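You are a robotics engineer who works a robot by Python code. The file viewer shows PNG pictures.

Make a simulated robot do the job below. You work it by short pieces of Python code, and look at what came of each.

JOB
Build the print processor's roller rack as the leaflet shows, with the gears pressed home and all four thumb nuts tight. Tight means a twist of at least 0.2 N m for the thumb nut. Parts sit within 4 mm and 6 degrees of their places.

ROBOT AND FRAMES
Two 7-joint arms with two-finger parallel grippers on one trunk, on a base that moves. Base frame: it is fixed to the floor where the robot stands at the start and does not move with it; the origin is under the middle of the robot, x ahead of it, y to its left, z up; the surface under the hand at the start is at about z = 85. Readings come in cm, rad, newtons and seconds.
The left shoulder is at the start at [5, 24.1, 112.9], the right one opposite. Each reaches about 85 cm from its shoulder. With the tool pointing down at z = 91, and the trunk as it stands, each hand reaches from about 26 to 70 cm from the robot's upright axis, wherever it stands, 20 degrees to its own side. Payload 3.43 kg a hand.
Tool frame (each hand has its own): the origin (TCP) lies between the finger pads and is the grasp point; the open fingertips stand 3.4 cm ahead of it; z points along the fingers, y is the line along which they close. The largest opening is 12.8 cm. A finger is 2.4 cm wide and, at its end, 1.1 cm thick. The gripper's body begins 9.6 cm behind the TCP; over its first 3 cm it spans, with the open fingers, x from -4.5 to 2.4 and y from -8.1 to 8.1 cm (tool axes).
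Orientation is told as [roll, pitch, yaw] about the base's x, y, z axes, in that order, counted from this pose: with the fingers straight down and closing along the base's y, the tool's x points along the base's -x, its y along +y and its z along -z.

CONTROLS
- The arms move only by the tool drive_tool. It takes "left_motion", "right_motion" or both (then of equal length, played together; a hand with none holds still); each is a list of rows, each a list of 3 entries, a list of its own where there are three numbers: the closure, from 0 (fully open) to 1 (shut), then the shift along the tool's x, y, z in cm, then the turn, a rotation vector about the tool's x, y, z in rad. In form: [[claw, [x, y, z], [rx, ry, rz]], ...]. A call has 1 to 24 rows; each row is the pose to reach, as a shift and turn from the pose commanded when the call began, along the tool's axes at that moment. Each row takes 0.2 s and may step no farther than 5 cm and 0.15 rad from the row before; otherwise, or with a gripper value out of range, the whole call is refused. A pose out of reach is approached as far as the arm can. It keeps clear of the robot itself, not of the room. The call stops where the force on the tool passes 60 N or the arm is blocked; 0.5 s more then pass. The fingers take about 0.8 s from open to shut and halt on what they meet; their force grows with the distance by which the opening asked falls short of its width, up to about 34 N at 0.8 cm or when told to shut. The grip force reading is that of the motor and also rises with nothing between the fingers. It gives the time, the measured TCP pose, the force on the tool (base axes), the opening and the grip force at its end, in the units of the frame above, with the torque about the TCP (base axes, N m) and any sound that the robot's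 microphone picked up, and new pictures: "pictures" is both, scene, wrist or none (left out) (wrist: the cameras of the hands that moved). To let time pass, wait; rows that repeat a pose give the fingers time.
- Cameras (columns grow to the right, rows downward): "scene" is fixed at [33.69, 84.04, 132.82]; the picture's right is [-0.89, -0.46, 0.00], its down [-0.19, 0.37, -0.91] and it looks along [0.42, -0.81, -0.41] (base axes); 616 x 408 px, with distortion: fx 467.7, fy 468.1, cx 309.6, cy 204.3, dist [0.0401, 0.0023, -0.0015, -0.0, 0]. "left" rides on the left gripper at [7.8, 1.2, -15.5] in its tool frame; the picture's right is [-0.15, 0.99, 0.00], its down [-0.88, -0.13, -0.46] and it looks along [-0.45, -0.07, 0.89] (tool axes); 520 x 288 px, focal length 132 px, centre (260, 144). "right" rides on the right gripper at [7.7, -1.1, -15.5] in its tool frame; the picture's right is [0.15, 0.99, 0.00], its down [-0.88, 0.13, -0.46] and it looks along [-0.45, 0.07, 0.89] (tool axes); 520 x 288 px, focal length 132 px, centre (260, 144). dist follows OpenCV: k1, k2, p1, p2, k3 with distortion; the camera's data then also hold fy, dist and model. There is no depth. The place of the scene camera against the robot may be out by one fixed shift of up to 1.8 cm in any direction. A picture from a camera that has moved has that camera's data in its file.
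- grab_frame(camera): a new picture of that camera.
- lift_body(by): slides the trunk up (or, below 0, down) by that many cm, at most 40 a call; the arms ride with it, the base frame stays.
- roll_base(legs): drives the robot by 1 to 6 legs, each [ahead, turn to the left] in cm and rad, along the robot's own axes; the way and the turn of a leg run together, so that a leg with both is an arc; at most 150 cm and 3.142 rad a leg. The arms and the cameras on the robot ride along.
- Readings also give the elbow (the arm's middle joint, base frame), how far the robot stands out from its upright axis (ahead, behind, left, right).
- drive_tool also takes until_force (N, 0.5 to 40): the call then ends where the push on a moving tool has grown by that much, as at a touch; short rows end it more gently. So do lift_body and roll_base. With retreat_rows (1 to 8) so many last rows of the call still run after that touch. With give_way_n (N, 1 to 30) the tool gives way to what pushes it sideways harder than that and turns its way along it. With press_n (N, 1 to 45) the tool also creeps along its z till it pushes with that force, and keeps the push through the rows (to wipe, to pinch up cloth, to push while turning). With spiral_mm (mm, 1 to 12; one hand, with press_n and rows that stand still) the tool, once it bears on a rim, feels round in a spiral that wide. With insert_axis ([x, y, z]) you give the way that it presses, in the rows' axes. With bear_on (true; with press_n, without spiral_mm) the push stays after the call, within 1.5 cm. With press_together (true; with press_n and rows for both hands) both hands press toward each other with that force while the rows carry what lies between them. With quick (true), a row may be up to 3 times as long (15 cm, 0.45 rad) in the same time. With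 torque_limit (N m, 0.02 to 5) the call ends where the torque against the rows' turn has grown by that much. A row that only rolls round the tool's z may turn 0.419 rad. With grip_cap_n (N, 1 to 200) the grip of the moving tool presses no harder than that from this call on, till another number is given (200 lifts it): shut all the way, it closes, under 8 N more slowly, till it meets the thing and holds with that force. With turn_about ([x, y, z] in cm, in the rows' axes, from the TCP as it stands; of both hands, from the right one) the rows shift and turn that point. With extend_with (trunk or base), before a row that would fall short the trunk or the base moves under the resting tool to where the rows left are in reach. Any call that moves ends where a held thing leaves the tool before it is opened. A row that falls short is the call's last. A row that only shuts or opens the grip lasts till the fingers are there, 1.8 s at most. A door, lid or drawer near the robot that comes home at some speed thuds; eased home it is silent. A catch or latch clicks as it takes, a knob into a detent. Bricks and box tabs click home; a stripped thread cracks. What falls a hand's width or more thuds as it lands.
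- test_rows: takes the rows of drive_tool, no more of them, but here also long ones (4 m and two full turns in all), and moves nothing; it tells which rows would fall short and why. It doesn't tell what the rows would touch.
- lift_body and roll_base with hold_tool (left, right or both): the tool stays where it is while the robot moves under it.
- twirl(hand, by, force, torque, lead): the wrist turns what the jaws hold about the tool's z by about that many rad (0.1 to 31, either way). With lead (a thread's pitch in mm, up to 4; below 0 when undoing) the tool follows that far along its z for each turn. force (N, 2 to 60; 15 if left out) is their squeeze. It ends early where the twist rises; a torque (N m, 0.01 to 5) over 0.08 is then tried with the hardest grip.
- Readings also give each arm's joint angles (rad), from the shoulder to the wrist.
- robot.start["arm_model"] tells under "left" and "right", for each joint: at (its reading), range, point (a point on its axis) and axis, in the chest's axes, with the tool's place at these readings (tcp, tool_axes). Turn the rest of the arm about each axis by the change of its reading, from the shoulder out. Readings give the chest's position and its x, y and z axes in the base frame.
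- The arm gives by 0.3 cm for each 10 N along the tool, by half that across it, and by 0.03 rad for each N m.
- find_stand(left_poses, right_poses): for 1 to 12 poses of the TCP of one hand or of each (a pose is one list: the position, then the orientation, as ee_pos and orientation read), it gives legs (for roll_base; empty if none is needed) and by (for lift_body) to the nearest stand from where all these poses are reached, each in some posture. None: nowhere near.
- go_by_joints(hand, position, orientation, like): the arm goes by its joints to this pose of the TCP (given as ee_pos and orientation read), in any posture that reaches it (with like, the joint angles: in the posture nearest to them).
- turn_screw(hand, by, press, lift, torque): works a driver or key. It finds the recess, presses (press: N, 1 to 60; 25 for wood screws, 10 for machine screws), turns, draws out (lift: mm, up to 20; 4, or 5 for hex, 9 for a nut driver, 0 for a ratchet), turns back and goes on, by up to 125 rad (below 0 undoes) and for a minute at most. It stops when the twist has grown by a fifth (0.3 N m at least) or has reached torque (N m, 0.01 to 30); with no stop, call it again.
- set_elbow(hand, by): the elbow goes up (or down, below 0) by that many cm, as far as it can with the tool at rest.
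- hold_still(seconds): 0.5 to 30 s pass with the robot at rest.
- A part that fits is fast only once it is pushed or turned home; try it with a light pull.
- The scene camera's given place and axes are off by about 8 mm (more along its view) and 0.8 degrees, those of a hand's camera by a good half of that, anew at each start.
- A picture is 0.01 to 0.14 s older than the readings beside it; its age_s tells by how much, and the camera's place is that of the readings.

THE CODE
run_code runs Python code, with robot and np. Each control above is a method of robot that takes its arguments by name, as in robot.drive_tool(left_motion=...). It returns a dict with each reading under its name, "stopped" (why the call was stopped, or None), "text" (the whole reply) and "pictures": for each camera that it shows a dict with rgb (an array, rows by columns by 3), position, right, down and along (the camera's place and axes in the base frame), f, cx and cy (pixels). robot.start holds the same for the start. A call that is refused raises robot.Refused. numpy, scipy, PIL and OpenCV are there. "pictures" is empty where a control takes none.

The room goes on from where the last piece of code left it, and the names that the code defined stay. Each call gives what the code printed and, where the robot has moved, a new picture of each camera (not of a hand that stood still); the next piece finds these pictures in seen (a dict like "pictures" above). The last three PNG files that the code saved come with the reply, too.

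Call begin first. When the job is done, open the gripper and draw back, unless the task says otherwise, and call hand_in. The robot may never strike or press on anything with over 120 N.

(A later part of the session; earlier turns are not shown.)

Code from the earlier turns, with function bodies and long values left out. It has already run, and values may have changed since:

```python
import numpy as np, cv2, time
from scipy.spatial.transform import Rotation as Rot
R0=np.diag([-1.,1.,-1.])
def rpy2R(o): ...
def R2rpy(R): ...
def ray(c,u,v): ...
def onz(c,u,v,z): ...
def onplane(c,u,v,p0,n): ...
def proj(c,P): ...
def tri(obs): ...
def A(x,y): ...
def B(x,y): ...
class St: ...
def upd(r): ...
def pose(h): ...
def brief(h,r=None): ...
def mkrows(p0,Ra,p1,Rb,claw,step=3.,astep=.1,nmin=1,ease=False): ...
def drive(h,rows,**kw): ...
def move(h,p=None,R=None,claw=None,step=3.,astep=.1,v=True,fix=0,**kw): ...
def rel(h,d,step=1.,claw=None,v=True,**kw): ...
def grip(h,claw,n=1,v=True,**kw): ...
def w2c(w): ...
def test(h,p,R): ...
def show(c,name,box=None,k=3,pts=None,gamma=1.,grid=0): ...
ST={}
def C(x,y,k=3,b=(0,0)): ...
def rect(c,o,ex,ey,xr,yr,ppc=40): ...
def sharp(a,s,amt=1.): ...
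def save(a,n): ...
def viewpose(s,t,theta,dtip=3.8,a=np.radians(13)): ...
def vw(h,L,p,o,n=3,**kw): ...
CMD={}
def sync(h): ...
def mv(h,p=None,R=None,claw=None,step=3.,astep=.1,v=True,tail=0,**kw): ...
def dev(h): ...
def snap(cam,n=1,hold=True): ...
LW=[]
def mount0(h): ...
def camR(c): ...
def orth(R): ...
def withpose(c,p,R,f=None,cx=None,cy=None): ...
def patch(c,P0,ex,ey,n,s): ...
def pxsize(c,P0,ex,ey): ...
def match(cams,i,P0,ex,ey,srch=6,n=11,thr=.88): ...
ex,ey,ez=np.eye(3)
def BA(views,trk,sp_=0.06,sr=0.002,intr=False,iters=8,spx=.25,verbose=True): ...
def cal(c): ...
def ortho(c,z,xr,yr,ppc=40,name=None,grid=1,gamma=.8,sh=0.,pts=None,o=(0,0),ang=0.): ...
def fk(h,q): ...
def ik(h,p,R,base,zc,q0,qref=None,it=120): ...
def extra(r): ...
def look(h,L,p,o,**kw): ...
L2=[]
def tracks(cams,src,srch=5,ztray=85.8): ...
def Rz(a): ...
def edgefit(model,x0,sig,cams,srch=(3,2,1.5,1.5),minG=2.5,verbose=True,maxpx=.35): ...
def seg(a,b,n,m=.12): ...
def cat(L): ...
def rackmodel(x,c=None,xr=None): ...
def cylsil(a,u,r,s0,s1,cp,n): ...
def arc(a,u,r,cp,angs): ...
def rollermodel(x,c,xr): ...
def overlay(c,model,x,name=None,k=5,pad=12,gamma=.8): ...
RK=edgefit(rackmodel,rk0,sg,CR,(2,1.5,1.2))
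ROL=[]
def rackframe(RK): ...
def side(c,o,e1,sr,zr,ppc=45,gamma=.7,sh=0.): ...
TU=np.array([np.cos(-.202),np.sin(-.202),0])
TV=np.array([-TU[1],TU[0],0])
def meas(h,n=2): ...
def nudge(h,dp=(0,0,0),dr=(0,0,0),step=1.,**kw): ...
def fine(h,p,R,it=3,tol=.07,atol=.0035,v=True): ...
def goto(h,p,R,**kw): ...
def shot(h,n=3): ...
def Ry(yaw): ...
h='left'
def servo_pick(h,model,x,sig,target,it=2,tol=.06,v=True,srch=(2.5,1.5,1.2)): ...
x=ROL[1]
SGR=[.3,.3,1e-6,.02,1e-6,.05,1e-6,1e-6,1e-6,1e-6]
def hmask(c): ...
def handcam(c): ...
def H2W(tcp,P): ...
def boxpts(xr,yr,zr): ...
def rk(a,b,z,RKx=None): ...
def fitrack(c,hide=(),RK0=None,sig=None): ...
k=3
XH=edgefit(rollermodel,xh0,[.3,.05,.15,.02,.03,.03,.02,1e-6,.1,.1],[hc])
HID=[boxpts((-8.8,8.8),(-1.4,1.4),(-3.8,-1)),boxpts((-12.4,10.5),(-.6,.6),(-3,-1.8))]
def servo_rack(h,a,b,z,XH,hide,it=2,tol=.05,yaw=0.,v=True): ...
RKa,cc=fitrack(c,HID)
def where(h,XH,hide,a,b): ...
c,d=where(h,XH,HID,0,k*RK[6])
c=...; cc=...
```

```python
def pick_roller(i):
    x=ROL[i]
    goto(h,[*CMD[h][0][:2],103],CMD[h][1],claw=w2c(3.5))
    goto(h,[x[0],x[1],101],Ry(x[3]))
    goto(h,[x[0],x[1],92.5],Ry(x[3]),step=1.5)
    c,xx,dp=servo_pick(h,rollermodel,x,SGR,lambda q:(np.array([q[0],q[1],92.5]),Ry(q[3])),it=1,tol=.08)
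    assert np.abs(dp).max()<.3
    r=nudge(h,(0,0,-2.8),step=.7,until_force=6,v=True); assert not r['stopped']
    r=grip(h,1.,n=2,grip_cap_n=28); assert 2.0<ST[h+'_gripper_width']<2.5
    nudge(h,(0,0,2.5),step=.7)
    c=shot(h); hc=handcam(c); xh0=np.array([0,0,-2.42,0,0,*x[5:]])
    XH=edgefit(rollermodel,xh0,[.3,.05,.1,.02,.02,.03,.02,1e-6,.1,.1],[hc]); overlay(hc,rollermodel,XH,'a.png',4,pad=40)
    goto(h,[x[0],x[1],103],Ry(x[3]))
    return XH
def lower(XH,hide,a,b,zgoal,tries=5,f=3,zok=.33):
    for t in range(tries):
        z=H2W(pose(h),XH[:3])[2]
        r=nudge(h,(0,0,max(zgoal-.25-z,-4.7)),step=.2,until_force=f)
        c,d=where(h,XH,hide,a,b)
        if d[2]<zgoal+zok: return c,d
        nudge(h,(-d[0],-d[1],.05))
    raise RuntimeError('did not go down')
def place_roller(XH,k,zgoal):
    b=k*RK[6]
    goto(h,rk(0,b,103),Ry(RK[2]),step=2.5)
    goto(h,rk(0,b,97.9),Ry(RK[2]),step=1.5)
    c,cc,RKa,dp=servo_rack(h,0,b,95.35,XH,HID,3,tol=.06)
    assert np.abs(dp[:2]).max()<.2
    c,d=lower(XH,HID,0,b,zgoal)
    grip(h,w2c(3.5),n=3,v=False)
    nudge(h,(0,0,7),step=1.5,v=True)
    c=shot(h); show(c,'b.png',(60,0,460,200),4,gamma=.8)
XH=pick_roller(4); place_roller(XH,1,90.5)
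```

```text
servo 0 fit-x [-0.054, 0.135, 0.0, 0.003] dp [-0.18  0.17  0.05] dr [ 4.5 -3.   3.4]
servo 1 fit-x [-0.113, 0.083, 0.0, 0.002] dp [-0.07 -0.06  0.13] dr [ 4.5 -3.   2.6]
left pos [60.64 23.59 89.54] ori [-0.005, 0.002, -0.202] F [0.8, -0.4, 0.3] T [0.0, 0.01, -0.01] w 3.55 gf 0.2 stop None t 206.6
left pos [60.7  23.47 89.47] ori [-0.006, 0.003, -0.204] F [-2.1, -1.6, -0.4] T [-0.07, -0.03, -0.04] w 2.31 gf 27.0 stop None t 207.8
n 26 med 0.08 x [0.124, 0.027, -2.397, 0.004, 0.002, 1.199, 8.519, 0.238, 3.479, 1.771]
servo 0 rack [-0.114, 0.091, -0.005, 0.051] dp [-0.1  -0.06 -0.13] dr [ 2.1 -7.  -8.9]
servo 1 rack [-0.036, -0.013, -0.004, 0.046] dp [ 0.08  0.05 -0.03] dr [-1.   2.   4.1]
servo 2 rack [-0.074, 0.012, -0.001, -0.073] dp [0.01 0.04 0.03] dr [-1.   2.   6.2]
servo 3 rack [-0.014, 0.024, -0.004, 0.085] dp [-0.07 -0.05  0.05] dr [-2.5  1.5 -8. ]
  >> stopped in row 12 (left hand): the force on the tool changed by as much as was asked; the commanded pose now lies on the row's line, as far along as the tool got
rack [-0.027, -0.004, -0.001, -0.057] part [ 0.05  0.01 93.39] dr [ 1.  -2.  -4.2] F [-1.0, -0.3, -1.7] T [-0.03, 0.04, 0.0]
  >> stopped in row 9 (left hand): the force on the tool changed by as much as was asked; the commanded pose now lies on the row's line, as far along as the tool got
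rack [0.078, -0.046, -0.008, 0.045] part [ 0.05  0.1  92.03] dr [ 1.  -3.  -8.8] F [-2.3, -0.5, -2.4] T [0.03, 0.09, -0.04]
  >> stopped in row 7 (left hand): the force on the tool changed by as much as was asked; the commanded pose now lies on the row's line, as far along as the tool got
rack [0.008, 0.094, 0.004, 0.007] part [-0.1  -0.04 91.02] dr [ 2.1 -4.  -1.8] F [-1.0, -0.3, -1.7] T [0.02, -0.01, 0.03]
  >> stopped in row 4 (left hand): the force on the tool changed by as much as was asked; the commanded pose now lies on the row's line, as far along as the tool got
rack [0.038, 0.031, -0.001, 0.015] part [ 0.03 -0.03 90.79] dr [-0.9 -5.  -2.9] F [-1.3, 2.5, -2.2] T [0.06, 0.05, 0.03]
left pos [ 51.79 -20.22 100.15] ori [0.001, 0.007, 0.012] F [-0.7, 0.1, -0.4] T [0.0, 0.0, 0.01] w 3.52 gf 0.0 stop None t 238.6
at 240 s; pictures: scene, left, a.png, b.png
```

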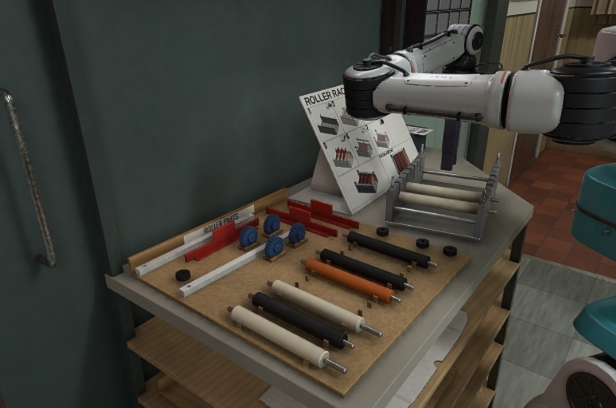

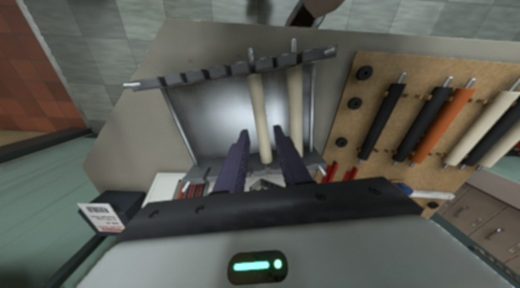

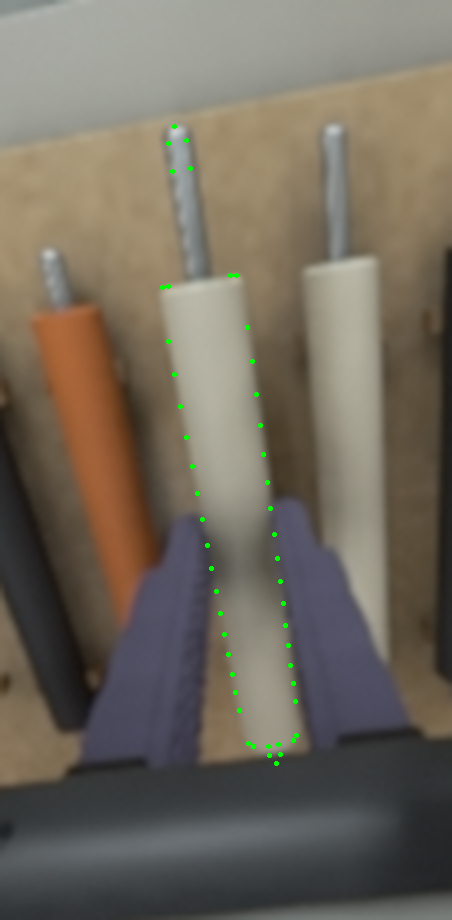

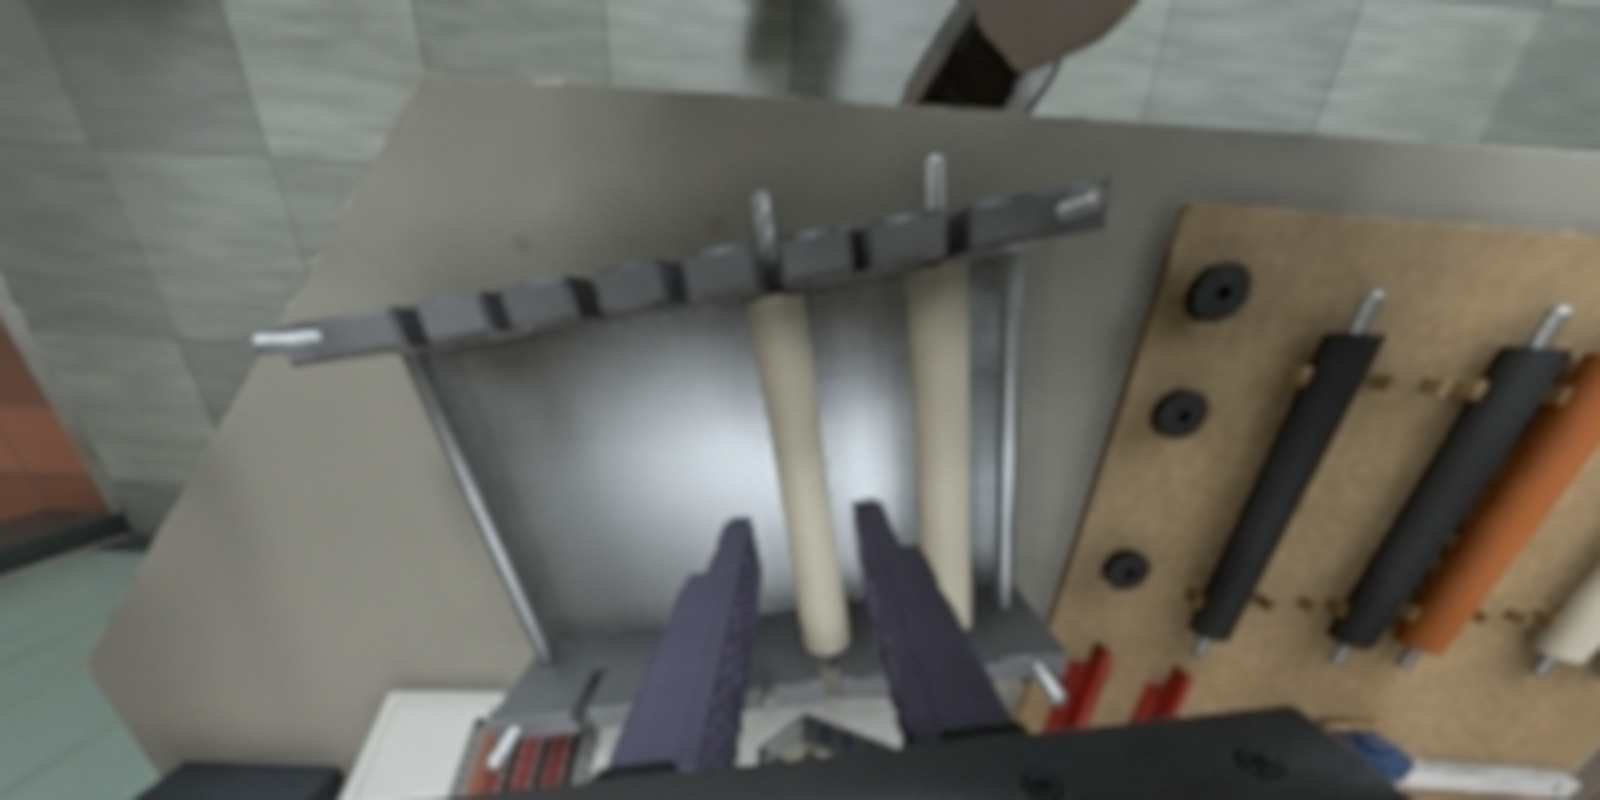

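```python
def servo_rack(h,a,b,z,XH,hide,it=2,tol=.05,yaw=0.,v=True):
    for i in range(it+1):
        c=shot(h); RKa,cc=fitrack(c,hide); pm,Rm=c['tcp']
        dp=rk(a,b,z+RKa[3]-RK[3],RKa)-H2W(c['tcp'],XH[:3])
        dr=Rot.from_matrix(Ry(RKa[2]+yaw-XH[3])@Rm.T).as_rotvec()
        if v: print('servo',i,'rack',np.round((RKa-RK)[:4],3).tolist(),'dp',np.round(dp,2),'dr',np.round(dr*1e3,1))
        if i==it or (np.abs(dp[:2]).max()<tol and abs(dp[2])<.15 and abs(dr[2])<.005 and np.abs(dr).max()<.008): break
        nudge(h,dp*.8,dr*[.3,.3,.55])
    return c,cc,RKa,dp
def place_roller(XH,k,zgoal,a=-.06):
    b=k*RK[6]
    goto(h,rk(0,b,103),Ry(RK[2]),step=2.5)
    goto(h,rk(0,b,97.9),Ry(RK[2]),step=1.5)
    c,cc,RKa,dp=servo_rack(h,a,b,95.35,XH,HID,3,tol=.06)
    assert np.abs(dp[:2]).max()<.2
    c,d=lower(XH,HID,a,b,zgoal,f=4)
    grip(h,w2c(3.5),n=3,v=False)
    nudge(h,(0,0,7),step=1.5,v=True)
    c=shot(h); show(c,'b.png',(60,0,460,200),4,gamma=.8)
XH=pick_roller(5); place_roller(XH,-1,90.5)
```

```text
servo 0 fit-x [-0.071, 0.104, 0.0, 0.003] dp [-0.26  0.07 -0.13] dr [-2.9  0.6  4.7]
servo 1 fit-x [-0.091, 0.064, 0.0, 0.004] dp [-0.01  0.05  0.07] dr [-0.4  3.1  5. ]
left pos [61.56 27.85 89.54] ori [0.001, -0.003, -0.204] F [0.2, 0.3, -0.1] T [0.0, 0.01, -0.02] w 3.52 gf 0.1 stop None t 249.8
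left pos [61.5  27.94 89.58] ori [0.003, -0.002, -0.204] F [0.3, 0.2, -0.4] T [-0.02, -0.02, -0.01] w 2.33 gf 26.1 stop None t 251.2
n 26 med 0.09 x [0.137, 0.033, -2.391, 0.004, -0.004, 1.193, 8.544, 0.226, 3.454, 1.758]
servo 0 rack [-0.015, 0.022, 0.004, -0.127] dp [ 0.06  0.04 -0.28] dr [4.9 5.1 4.8]
servo 1 rack [-0.085, 0.064, 0.001, 0.036] dp [-0.25 -0.03  0.03] dr [-4.  -0.  -0.2]
servo 2 rack [-0.052, -0.015, 0.006, 0.015] dp [-0.04  0.08  0.06] dr [-4.  -0.1  5.4]
servo 3 rack [-0.048, 0.002, -0.002, -0.036] dp [-0.03 -0.06  0.01] dr [ -3.    2.  -10.5]
rack [0.002, 0.061, -0.003, 0.006] part [ 0.01  0.06 90.61] dr [-4.  -2.  -6.6] F [1.2, -0.4, 0.2] T [-0.03, 0.02, -0.08]
left pos [ 51.83 -26.73 100.04] ori [0.004, 0.002, 0.014] F [-0.3, -0.1, 0.0] T [-0.01, -0.01, 0.03] w 3.51 gf 0.1 stop None t 274.9
at 276 s; pictures: scene, left, a.png, b.png
```

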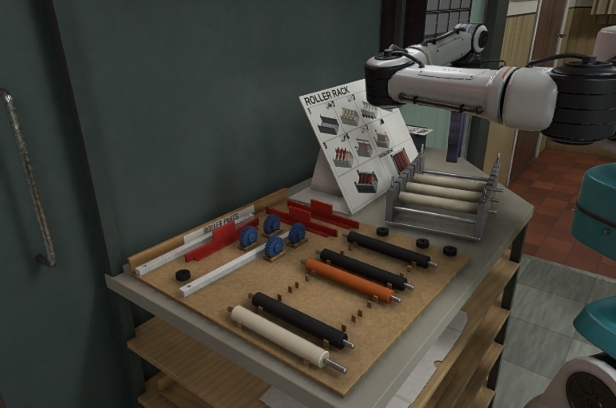

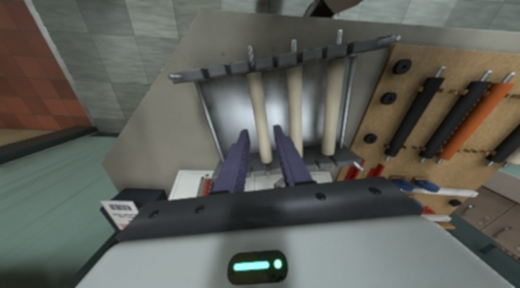

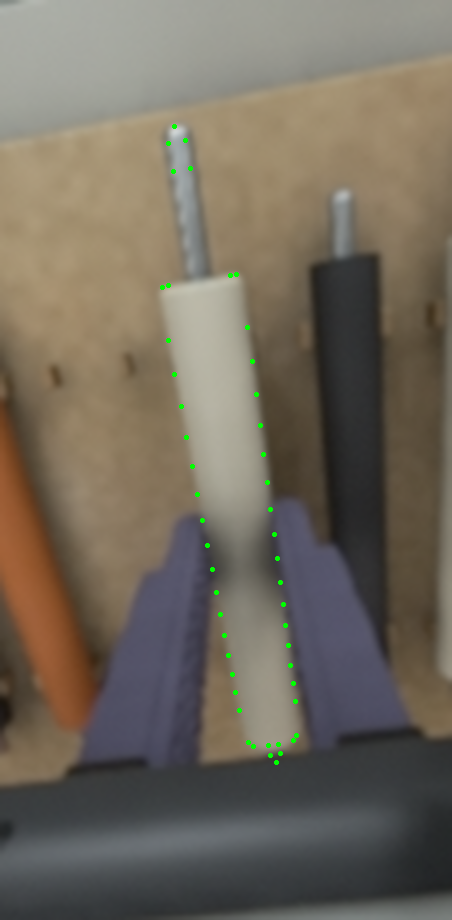

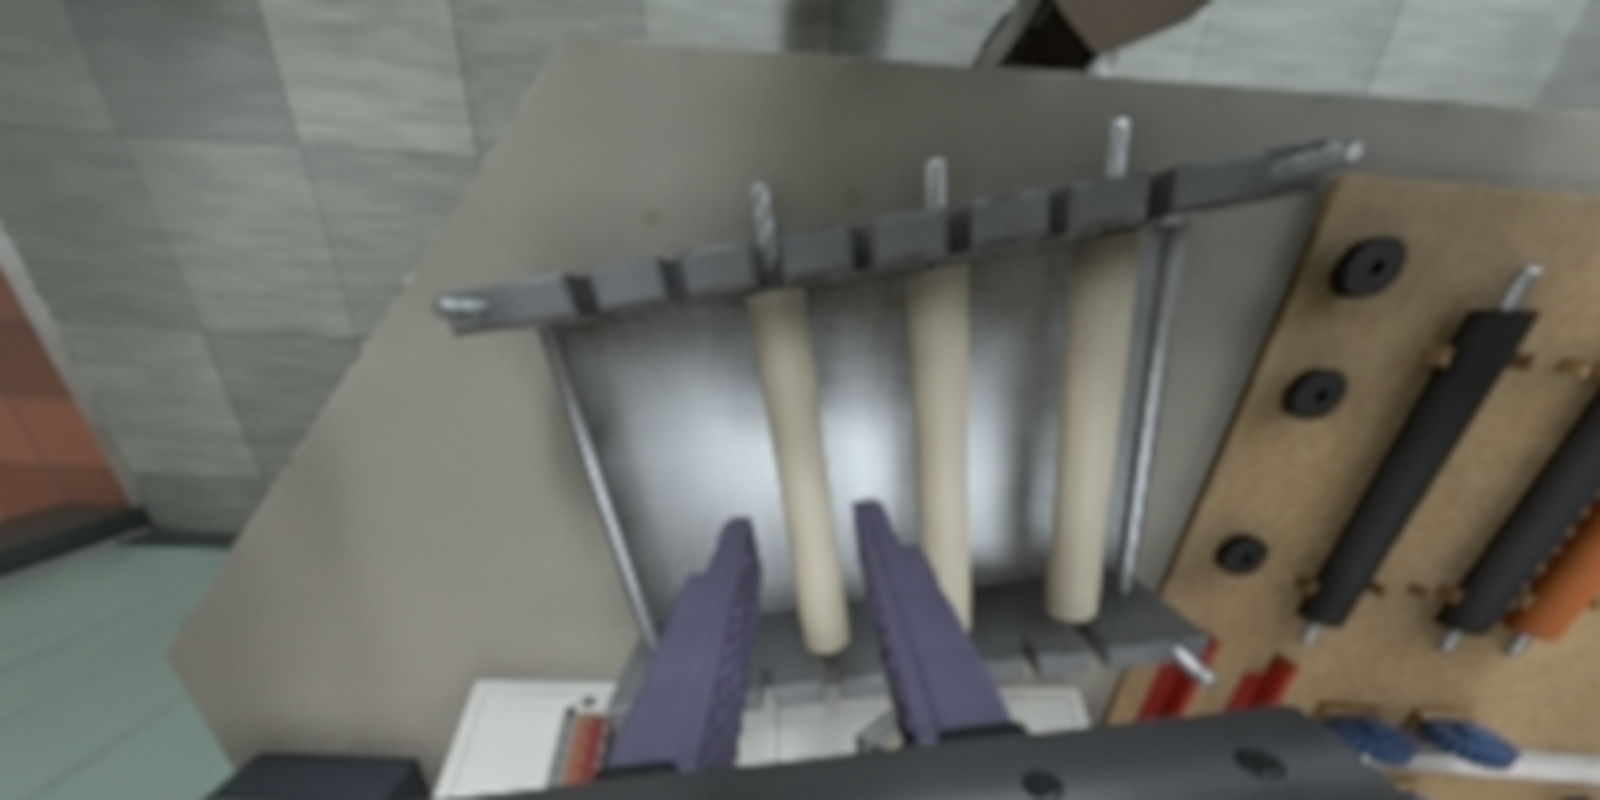

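```python
ROL[7]=np.array([63.58,37.0,87.2,-.2,0,*ROL[5][5:]])
XH=pick_roller(7); place_roller(XH,-3,90.5)
```

```text
servo 0 fit-x [-0.066, 0.113, 0.0, -0.001] dp [-0.21  0.3  -0.04] dr [-2.9  5.7  2. ]
servo 1 fit-x [-0.122, 0.129, 0.0, -0.0] dp [-0.02 -0.06  0.  ] dr [-2.9  5.7  2.6]
left pos [63.73 37.26 89.79] ori [0.004, -0.005, -0.203] F [0.4, 0.5, 0.5] T [0.01, 0.0, 0.0] w 3.51 gf 0.0 stop None t 286.9
left pos [63.64 37.08 89.71] ori [-0.004, 0.001, -0.204] F [0.0, -4.2, -0.1] T [-0.1, 0.06, 0.02] w 2.31 gf 25.8 stop None t 288.1
n 26 med 0.07 x [-0.106, 0.028, -2.404, 0.002, -0.004, 1.187, 8.545, 0.226, 3.45, 1.758]
servo 0 rack [-0.023, -0.074, -0.0, -0.046] dp [ 0.06 -0.03 -0.2 ] dr [-3.   4.   2.7]
servo 1 rack [-0.024, 0.015, -0.0, 0.062] dp [-0.01  0.02 -0.01] dr [-3.   4.   2.6]
rack [-0.023, -0.09, 0.003, 0.13] part [ 0.    0.04 90.62] dr [-4.  -2.   6.1] F [0.3, -0.6, -0.4] T [-0.01, 0.15, 0.02]
left pos [ 52.3  -33.31 100.03] ori [0.003, 0.002, 0.009] F [-0.5, 0.2, 0.2] T [0.0, 0.0, 0.02] w 3.53 gf 0.0 stop None t 310.4
at 311 s; pictures: scene, left, a.png, b.png
```

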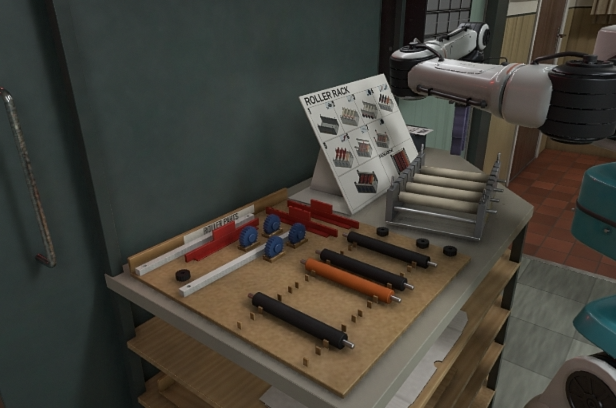

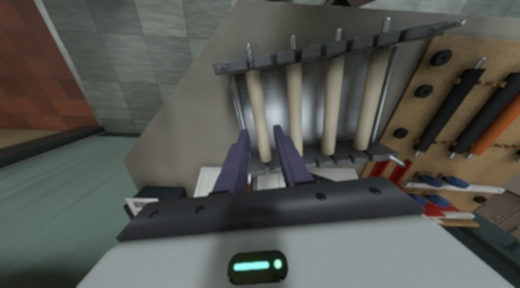

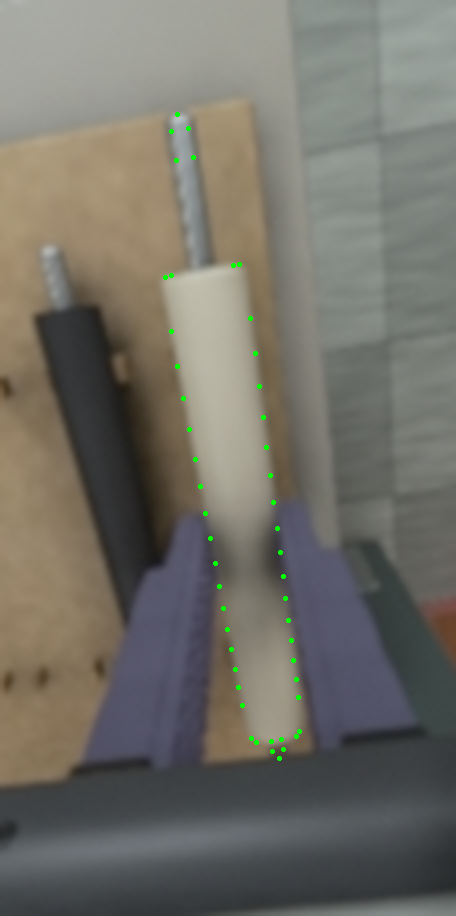

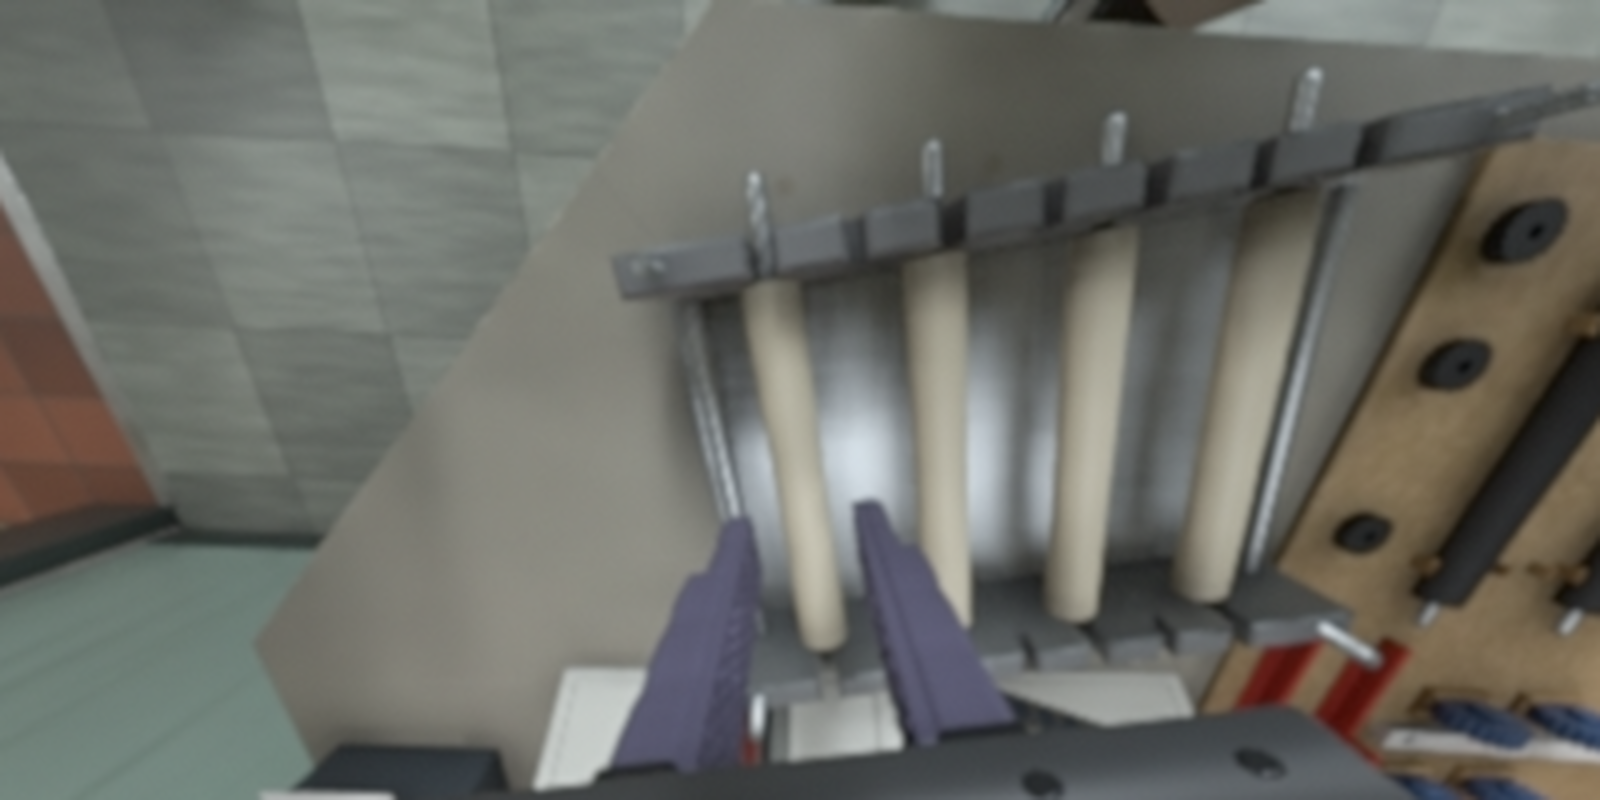

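```python
def gearmodel(x,c,xr):
    cx,cy,cz,yaw,pit,r,ht,rh,lh=x; a=np.array([cx,cy,cz]); u=np.array([np.cos(yaw)*np.cos(pit),np.sin(yaw)*np.cos(pit),np.sin(pit)]); cp=c['position']
    L=cylsil(a,u,r,-ht,ht,cp,3)
    ur=np.array([np.cos(xr[3]),np.sin(xr[3]),0]); s0=(cp-xr[:3])@ur
    L.append(arc(a+ht*u,u,r,cp,np.arange(-66,67,11.)))
    L.append(arc(a-ht*u,u,r,cp,np.r_[np.arange(-66,-30,11.),np.arange(33,67,11.)]))
    d=np.linalg.norm(cp-xr[:3])
    if s0/d>-.1 and s0/d<.25: L.append(arc(a-(ht+lh)*u,u,rh,cp,np.arange(-45,46,22.)))
    if s0/d<-.2: L.append(arc(a-(ht+lh)*u,u,rh,cp,np.arange(-45,46,22.)))
    return cat(L)
goto(h,[52,-25,103],Ry(0),claw=0.)
L3=[]
for p,o in [([70,8,98],[0,0,-.2]),([78,12,95.5],[0,0,-.2]),([83,12,95.5],[0,0,-.2]),([76,10,95.5],[0,0,-1.77]),([79,12,97],[0,0,-2.8])]:
    look('left',L3,p,o)
CG=[cal(c) for c in L3+[LW[3],LW[5],LW[8],LW[9]]+L2[8:]]
GEAR=[]
for u,v in [(72.1,24.1),(72.1,30.9),(78.9,24.1),(78.9,30.9)]:
    p=TU*u+TV*v; x0=[p[0],p[1],88.15,-.202,0,2.1,.65,.95,.55]
    GEAR.append(edgefit(gearmodel,x0,[.5,.5,.3,.03,.02,.2,.2,.2,.2],CG,(3,2,1.5)))
ims=[]
for c in CG[:5]:
    uv=np.vstack([proj(c,gearmodel(g,c,g)[0]) for g in GEAR]); m=uv.mean(0).astype(int); u0=int(np.clip(m[0]-65,0,390)); v0=int(np.clip(m[1]-50,0,188))
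    ims.append(np.array(show(c,None,(u0,v0,u0+130,v0+100),6,uv,.7)))
save(np.vstack([np.hstack(ims[:2]),np.hstack(ims[3:5])]),'a.png')
```

```text
0 [70, 8, 98] [0, 0, -0.2] [ 0.13 -0.1   0.18] [-0.2  -0.98 -1.  ] None [1.342, 1.569, -1.257, 1.855, 1.592, -1.653, 0.862] 119.12
1 [78, 12, 95.5] [0, 0, -0.2] [ 0.19 -0.21  0.06] [-0.2  -0.98 -1.  ] None [1.29, 1.497, -1.262, 1.496, 1.546, -1.595, 0.571] 119.12
2 [83, 12, 95.5] [0, 0, -0.2] [ 0.04 -0.32  0.1 ] [-0.2  -0.98 -2.  ] None [1.318, 1.353, -1.237, 1.218, 1.489, -1.63, 0.431] 119.12
3 [76, 10, 95.5] [0, 0, -1.77] [0.15 0.02 0.2 ] [-0.8  -3.92 -2.  ] None [1.222, 1.499, -1.19, 1.593, 1.545, -1.6, -0.909] 119.12
4 [79, 12, 97] [0, 0, -2.8] [ 0.09 -0.34  0.04] [-1.44 -7.93 -4.01] None [1.22, 1.466, -1.127, 1.449, 1.518, -1.655, -2.056] 119.12
n 367 med 0.26 x [75.219, 9.046, 87.875, -0.218, -0.033, 2.164, 0.591, 1.093, 0.433]
n 369 med 0.27 x [76.621, 15.926, 87.881, -0.204, -0.037, 2.161, 0.602, 1.088, 0.399]
n 304 med 0.23 x [82.07, 7.705, 88.049, -0.2, -0.025, 2.153, 0.555, 0.916, 0.403]
n 345 med 0.22 x [83.452, 14.55, 88.109, -0.186, -0.035, 2.149, 0.582, 0.946, 0.437]
at 328 s; pictures: scene, left, a.png
```

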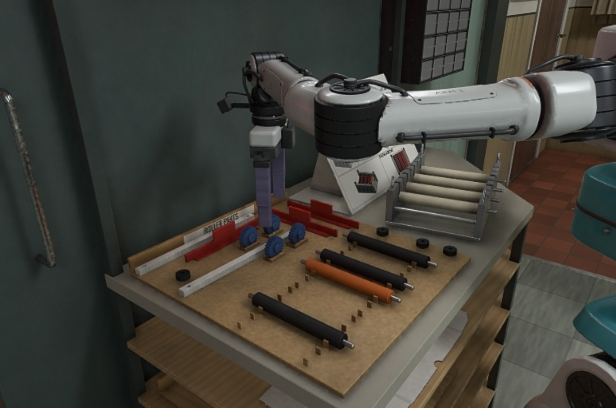

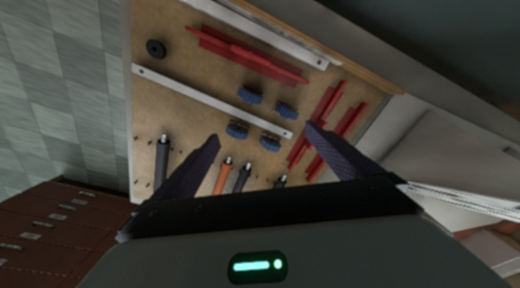

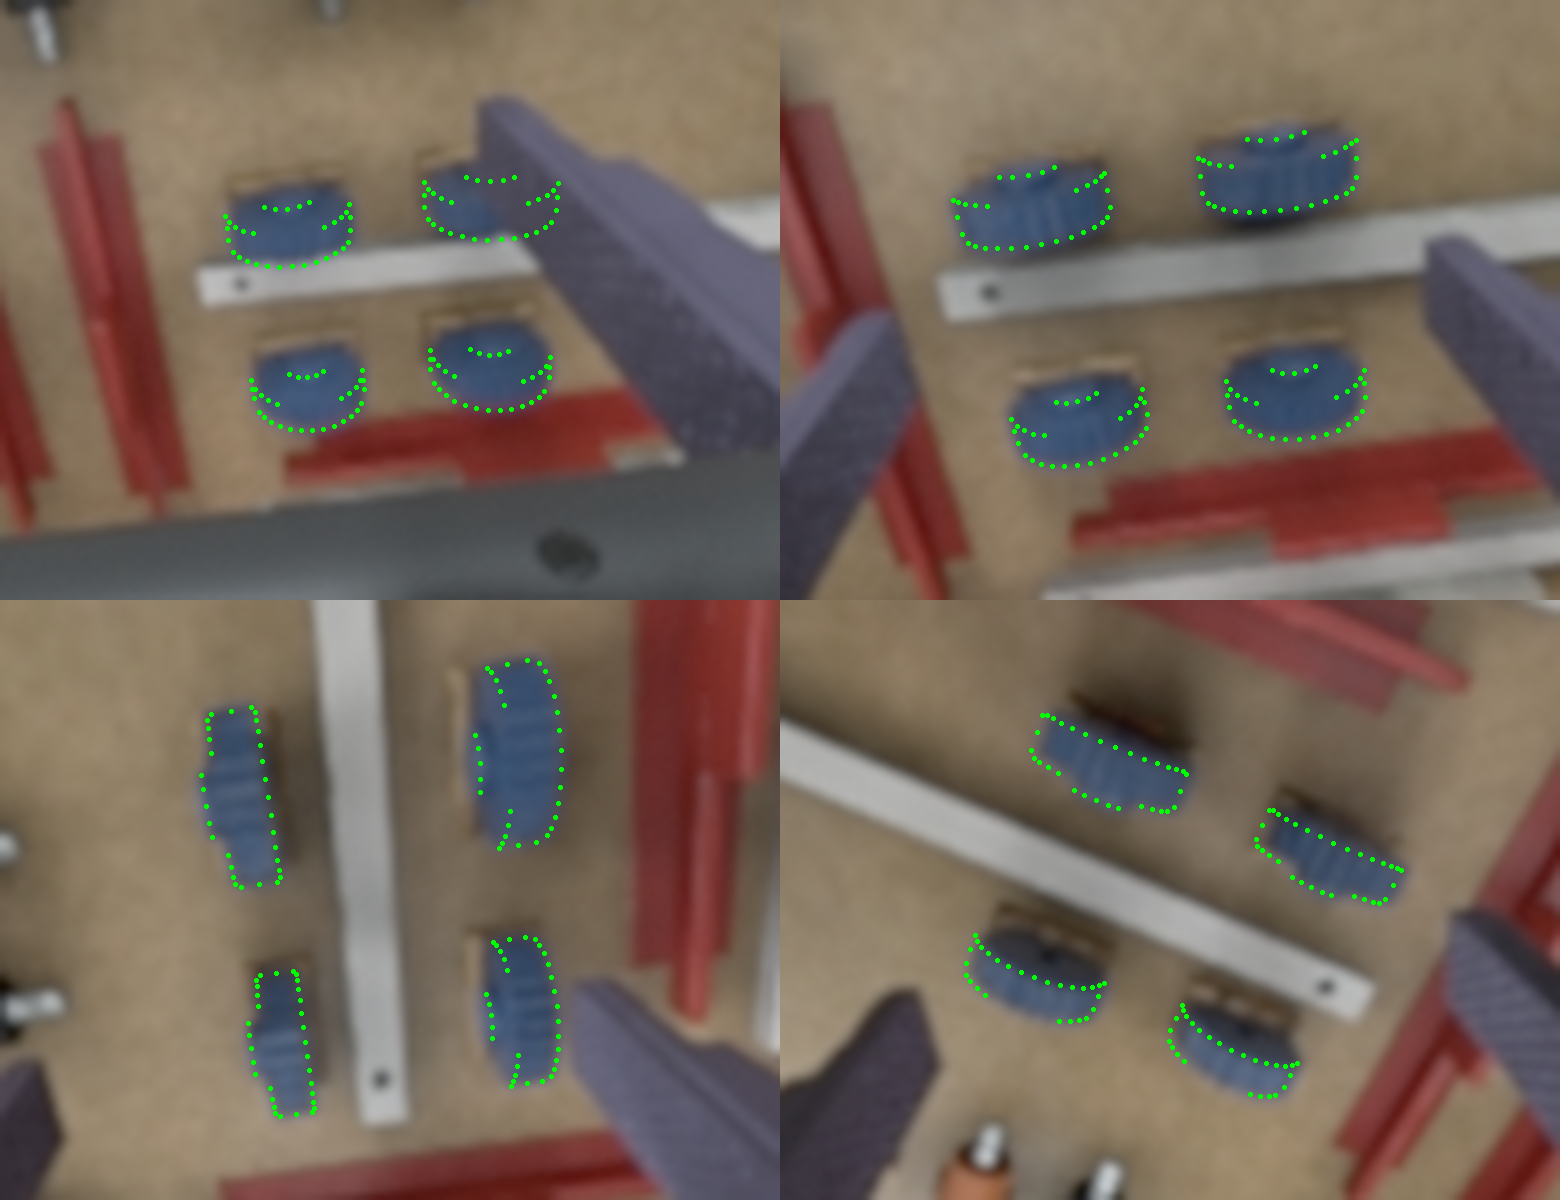

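```python
G2=[]
for g in GEAR:
    x0=g.copy(); x0[2:]=[88.1,-.202,0,2.15,.59,.95,.43]
    G2.append(edgefit(gearmodel,x0,[.5,.5,.03,.02,1e-6,.03,.03,.1,.1],CG,(2,1.5)))
GEAR=G2
SGG=[.2,.2,1e-6,.005,1e-6,1e-6,1e-6,1e-6,1e-6]
def pick_gear(i):
    x=GEAR[i]; u=np.array([np.cos(-.202),np.sin(-.202),0]); R=Ry(-.202)
    P=np.array([x[0],x[1],0])-u*.5
    goto(h,[*CMD[h][0][:2],max(99,CMD[h][0][2])],CMD[h][1],claw=w2c(5.4))
    goto(h,P+ez*99,R)
    goto(h,P+ez*94.6,R,step=1.5)
    c,xx,dp=servo_pick(h,gearmodel,x,SGG,lambda q:(np.array([q[0],q[1],94.6])-u*.5,R),it=2,tol=.08)
    overlay(cal(c),gearmodel,xx,'a.png',8,pad=30)
    assert np.abs(dp).max()<.3
    r=nudge(h,(0,0,-4.45),step=.7,until_force=5,v=True); assert not r['stopped']
    r=grip(h,1.,n=2,grip_cap_n=200); 
    c=shot(h); print('tcp',c['tcp'][0]); xh=(c['tcp'][1]@R0.T).T@(x[:3]-c['tcp'][0]); print('gear in hand by tray pose',xh)
    assert 3.8<ST[h+'_gripper_width']<4.5
    nudge(h,(0,0,5),step=.8,v=True)
    c=shot(h); hc=handcam(c); xh0=np.array([xh[0],0,xh[2],0,0,*x[5:]])
    XH=edgefit(gearmodel,xh0,[.1,.05,.06,.03,.03,1e-6,1e-6,.05,.05],[hc]); overlay(hc,gearmodel,XH,'b.png',12,pad=25)
    return XH
XH=pick_gear(0)
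```

```text
n 360 med 0.3 x [75.268, 9.039, 87.982, -0.21, 0.0, 2.124, 0.589, 1.028, 0.445]
n 370 med 0.28 x [76.681, 15.915, 87.971, -0.2, 0.0, 2.137, 0.605, 1.034, 0.421]
n 301 med 0.21 x [82.103, 7.7, 88.075, -0.197, 0.0, 2.139, 0.557, 0.906, 0.403]
n 347 med 0.22 x [83.502, 14.54, 88.105, -0.188, 0.0, 2.146, 0.583, 0.958, 0.434]
servo 0 fit-x [0.016, 0.082, 0.0, 0.0] dp [-0.11  0.2  -0.06] dr [-5.1  5.1  6. ]
servo 1 fit-x [0.089, 0.031, 0.0, 0.0] dp [-0.05  0.02  0.  ] dr [-4.5  3.  -1. ]
left pos [74.86  9.06 90.18] ori [0.005, -0.002, -0.201] F [0.1, 0.9, -0.6] T [0.0, 0.02, 0.0] w 5.39 gf 0.2 stop None t 339.2
left pos [74.87  9.06 90.16] ori [0.005, -0.002, -0.201] F [0.5, 0.3, 0.2] T [-0.01, 0.02, 0.01] w 4.22 gf 34.0 stop None t 340.4
tcp [74.87  9.06 90.16]
gear in hand by tray pose [ 0.39  0.05 -2.18]
left pos [74.69  9.08 95.28] ori [0.005, -0.002, -0.201] F [0.1, 0.6, 0.2] T [0.01, 0.02, -0.01] w 4.22 gf 33.5 stop None t 343.1
n 16 med 0.21 x [0.284, 0.009, -2.218, -0.008, 0.021, 2.124, 0.589, 1.049, 0.383]
at 344 s; pictures: scene, left, a.png, b.png
```

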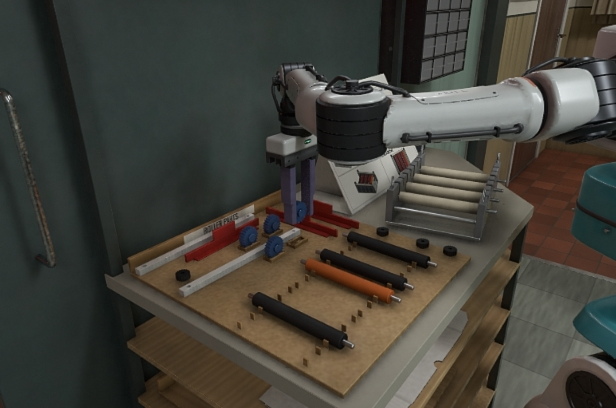

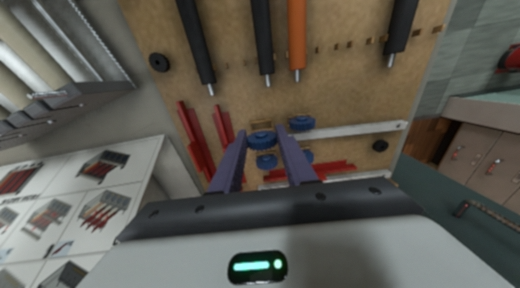

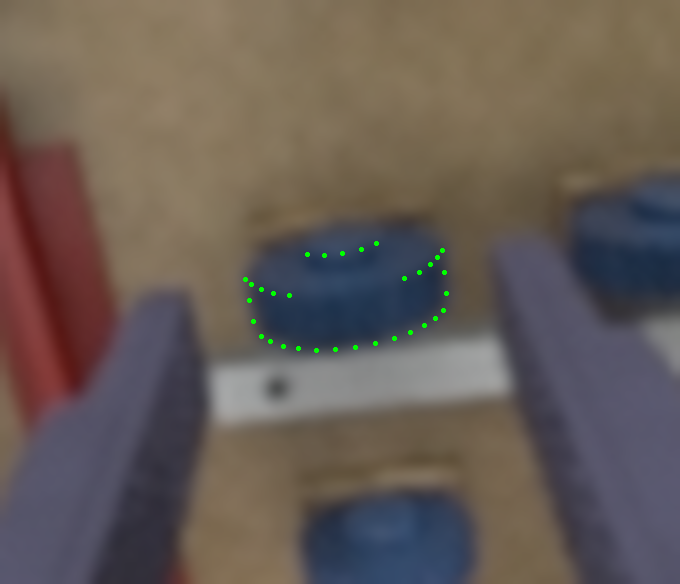

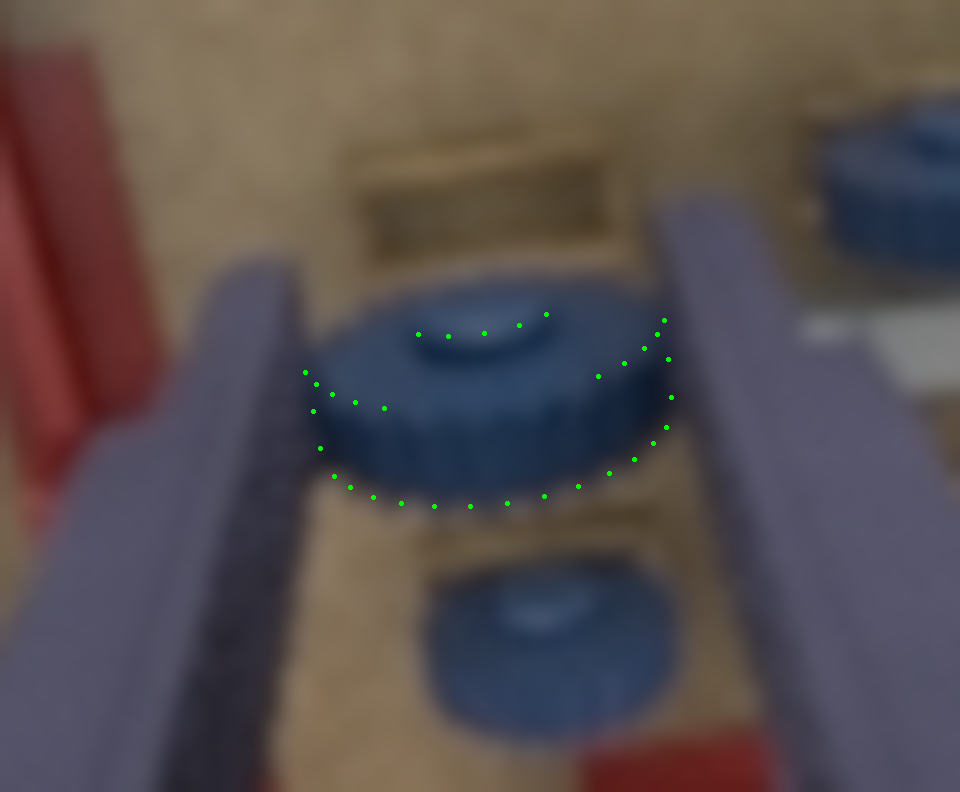

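```python
XH[:5]=[.33,0,-2.15,0,0]
HG=[boxpts((-.9,1.1),(-2.3,2.3),(-4.4,.1))]
L4=[]
goto(h,[70,8,101],Ry(-.1)); 
for p in ([50,-12,102],[44,-20,101],[38,-14,101]):
    look(h,L4,p,[0,0,RK[2]])
cs=[]
for c in L4:
    RKa,cc=fitrack(c,HG); print(np.round(RKa-RK,3)[:4]); cs.append(cc)
for k in (3,1,-1):
    x1=np.array([*rk(0,k*RK[6],90.5),RK[2],0,*ROL[5][5:]])
    xx=edgefit(rollermodel,x1,[.3,.3,.3,.02,.005,.03,1e-6,1e-6,.1,1e-6],cs,verbose=False); print(k,xx[:5]-x1[:5],xx[5:])
b=3*RK[6]
goto(h,rk(-14.2,b,93.5),Ry(RK[2]),step=1.5); print(ST['left_joint angles'])
c,cc,RKa,dp=servo_rack(h,-13.5,b,90.53,XH,HG,3)
overlay(cc,rackmodel,RKa,'a.png',5)
s=snap('scene',6); show(s,'b.png',(440,140,540,250),12,gamma=.7)
```

```text
0 [50, -12, 102] [0, 0, np.float64(0.013822295028918068)] [-0.13 -0.1   0.08] [ 6.02 -1.94 -8.82] None [1.382, 0.869, -1.11, 2.175, 1.651, -1.904, 2.072] 119.1
1 [44, -20, 101] [0, 0, np.float64(0.013822295028918068)] [0.09 0.12 0.09] [ 5.01 -0.95 -8.82] None [1.539, 0.578, -1.356, 2.033, 1.637, -1.765, 2.243] 119.14
2 [38, -14, 101] [0, 0, np.float64(0.013822295028918068)] [0.01 0.21 0.  ] [ 6.02 -1.94 -8.82] None [1.538, 0.592, -1.328, 2.325, 1.709, -1.758, 2.524] 119.14
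[ 0.02  0.13  0.   -0.16]
[0.06 0.14 0.   0.01]
[ 0.09  0.04 -0.01 -0.1 ]
3 [-0.25  0.25  0.13  0.    0.  ] [1.19 8.54 0.23 3.38 1.76]
1 [-0.1   0.19  0.13  0.    0.  ] [1.16 8.54 0.23 3.39 1.76]
-1 [-0.02  0.06 -0.21 -0.    0.  ] [1.17 8.54 0.23 3.52 1.76]
[1.389, 0.607, -1.508, 2.353, 1.438, -1.651, 2.517]
servo 0 rack [0.084, -0.03, -0.014, -0.05] dp [ 0.72 -0.01 -0.78] dr [-6.   2.  -4.9]
servo 1 rack [0.042, -0.057, -0.011, 0.012] dp [ 0.16  0.08 -0.13] dr [ 4.   4.  -2.4]
servo 2 rack [0.085, -0.037, -0.009, 0.081] dp [ 0.01  0.09 -0.04] dr [ 4.   4.  -0.2]
servo 3 rack [-0.022, 0.042, -0.001, 0.037] dp [-0.24 -0.06 -0.01] dr [-4.   2.   8.2]
at 360 s; pictures: scene, left, a.png, b.png
```

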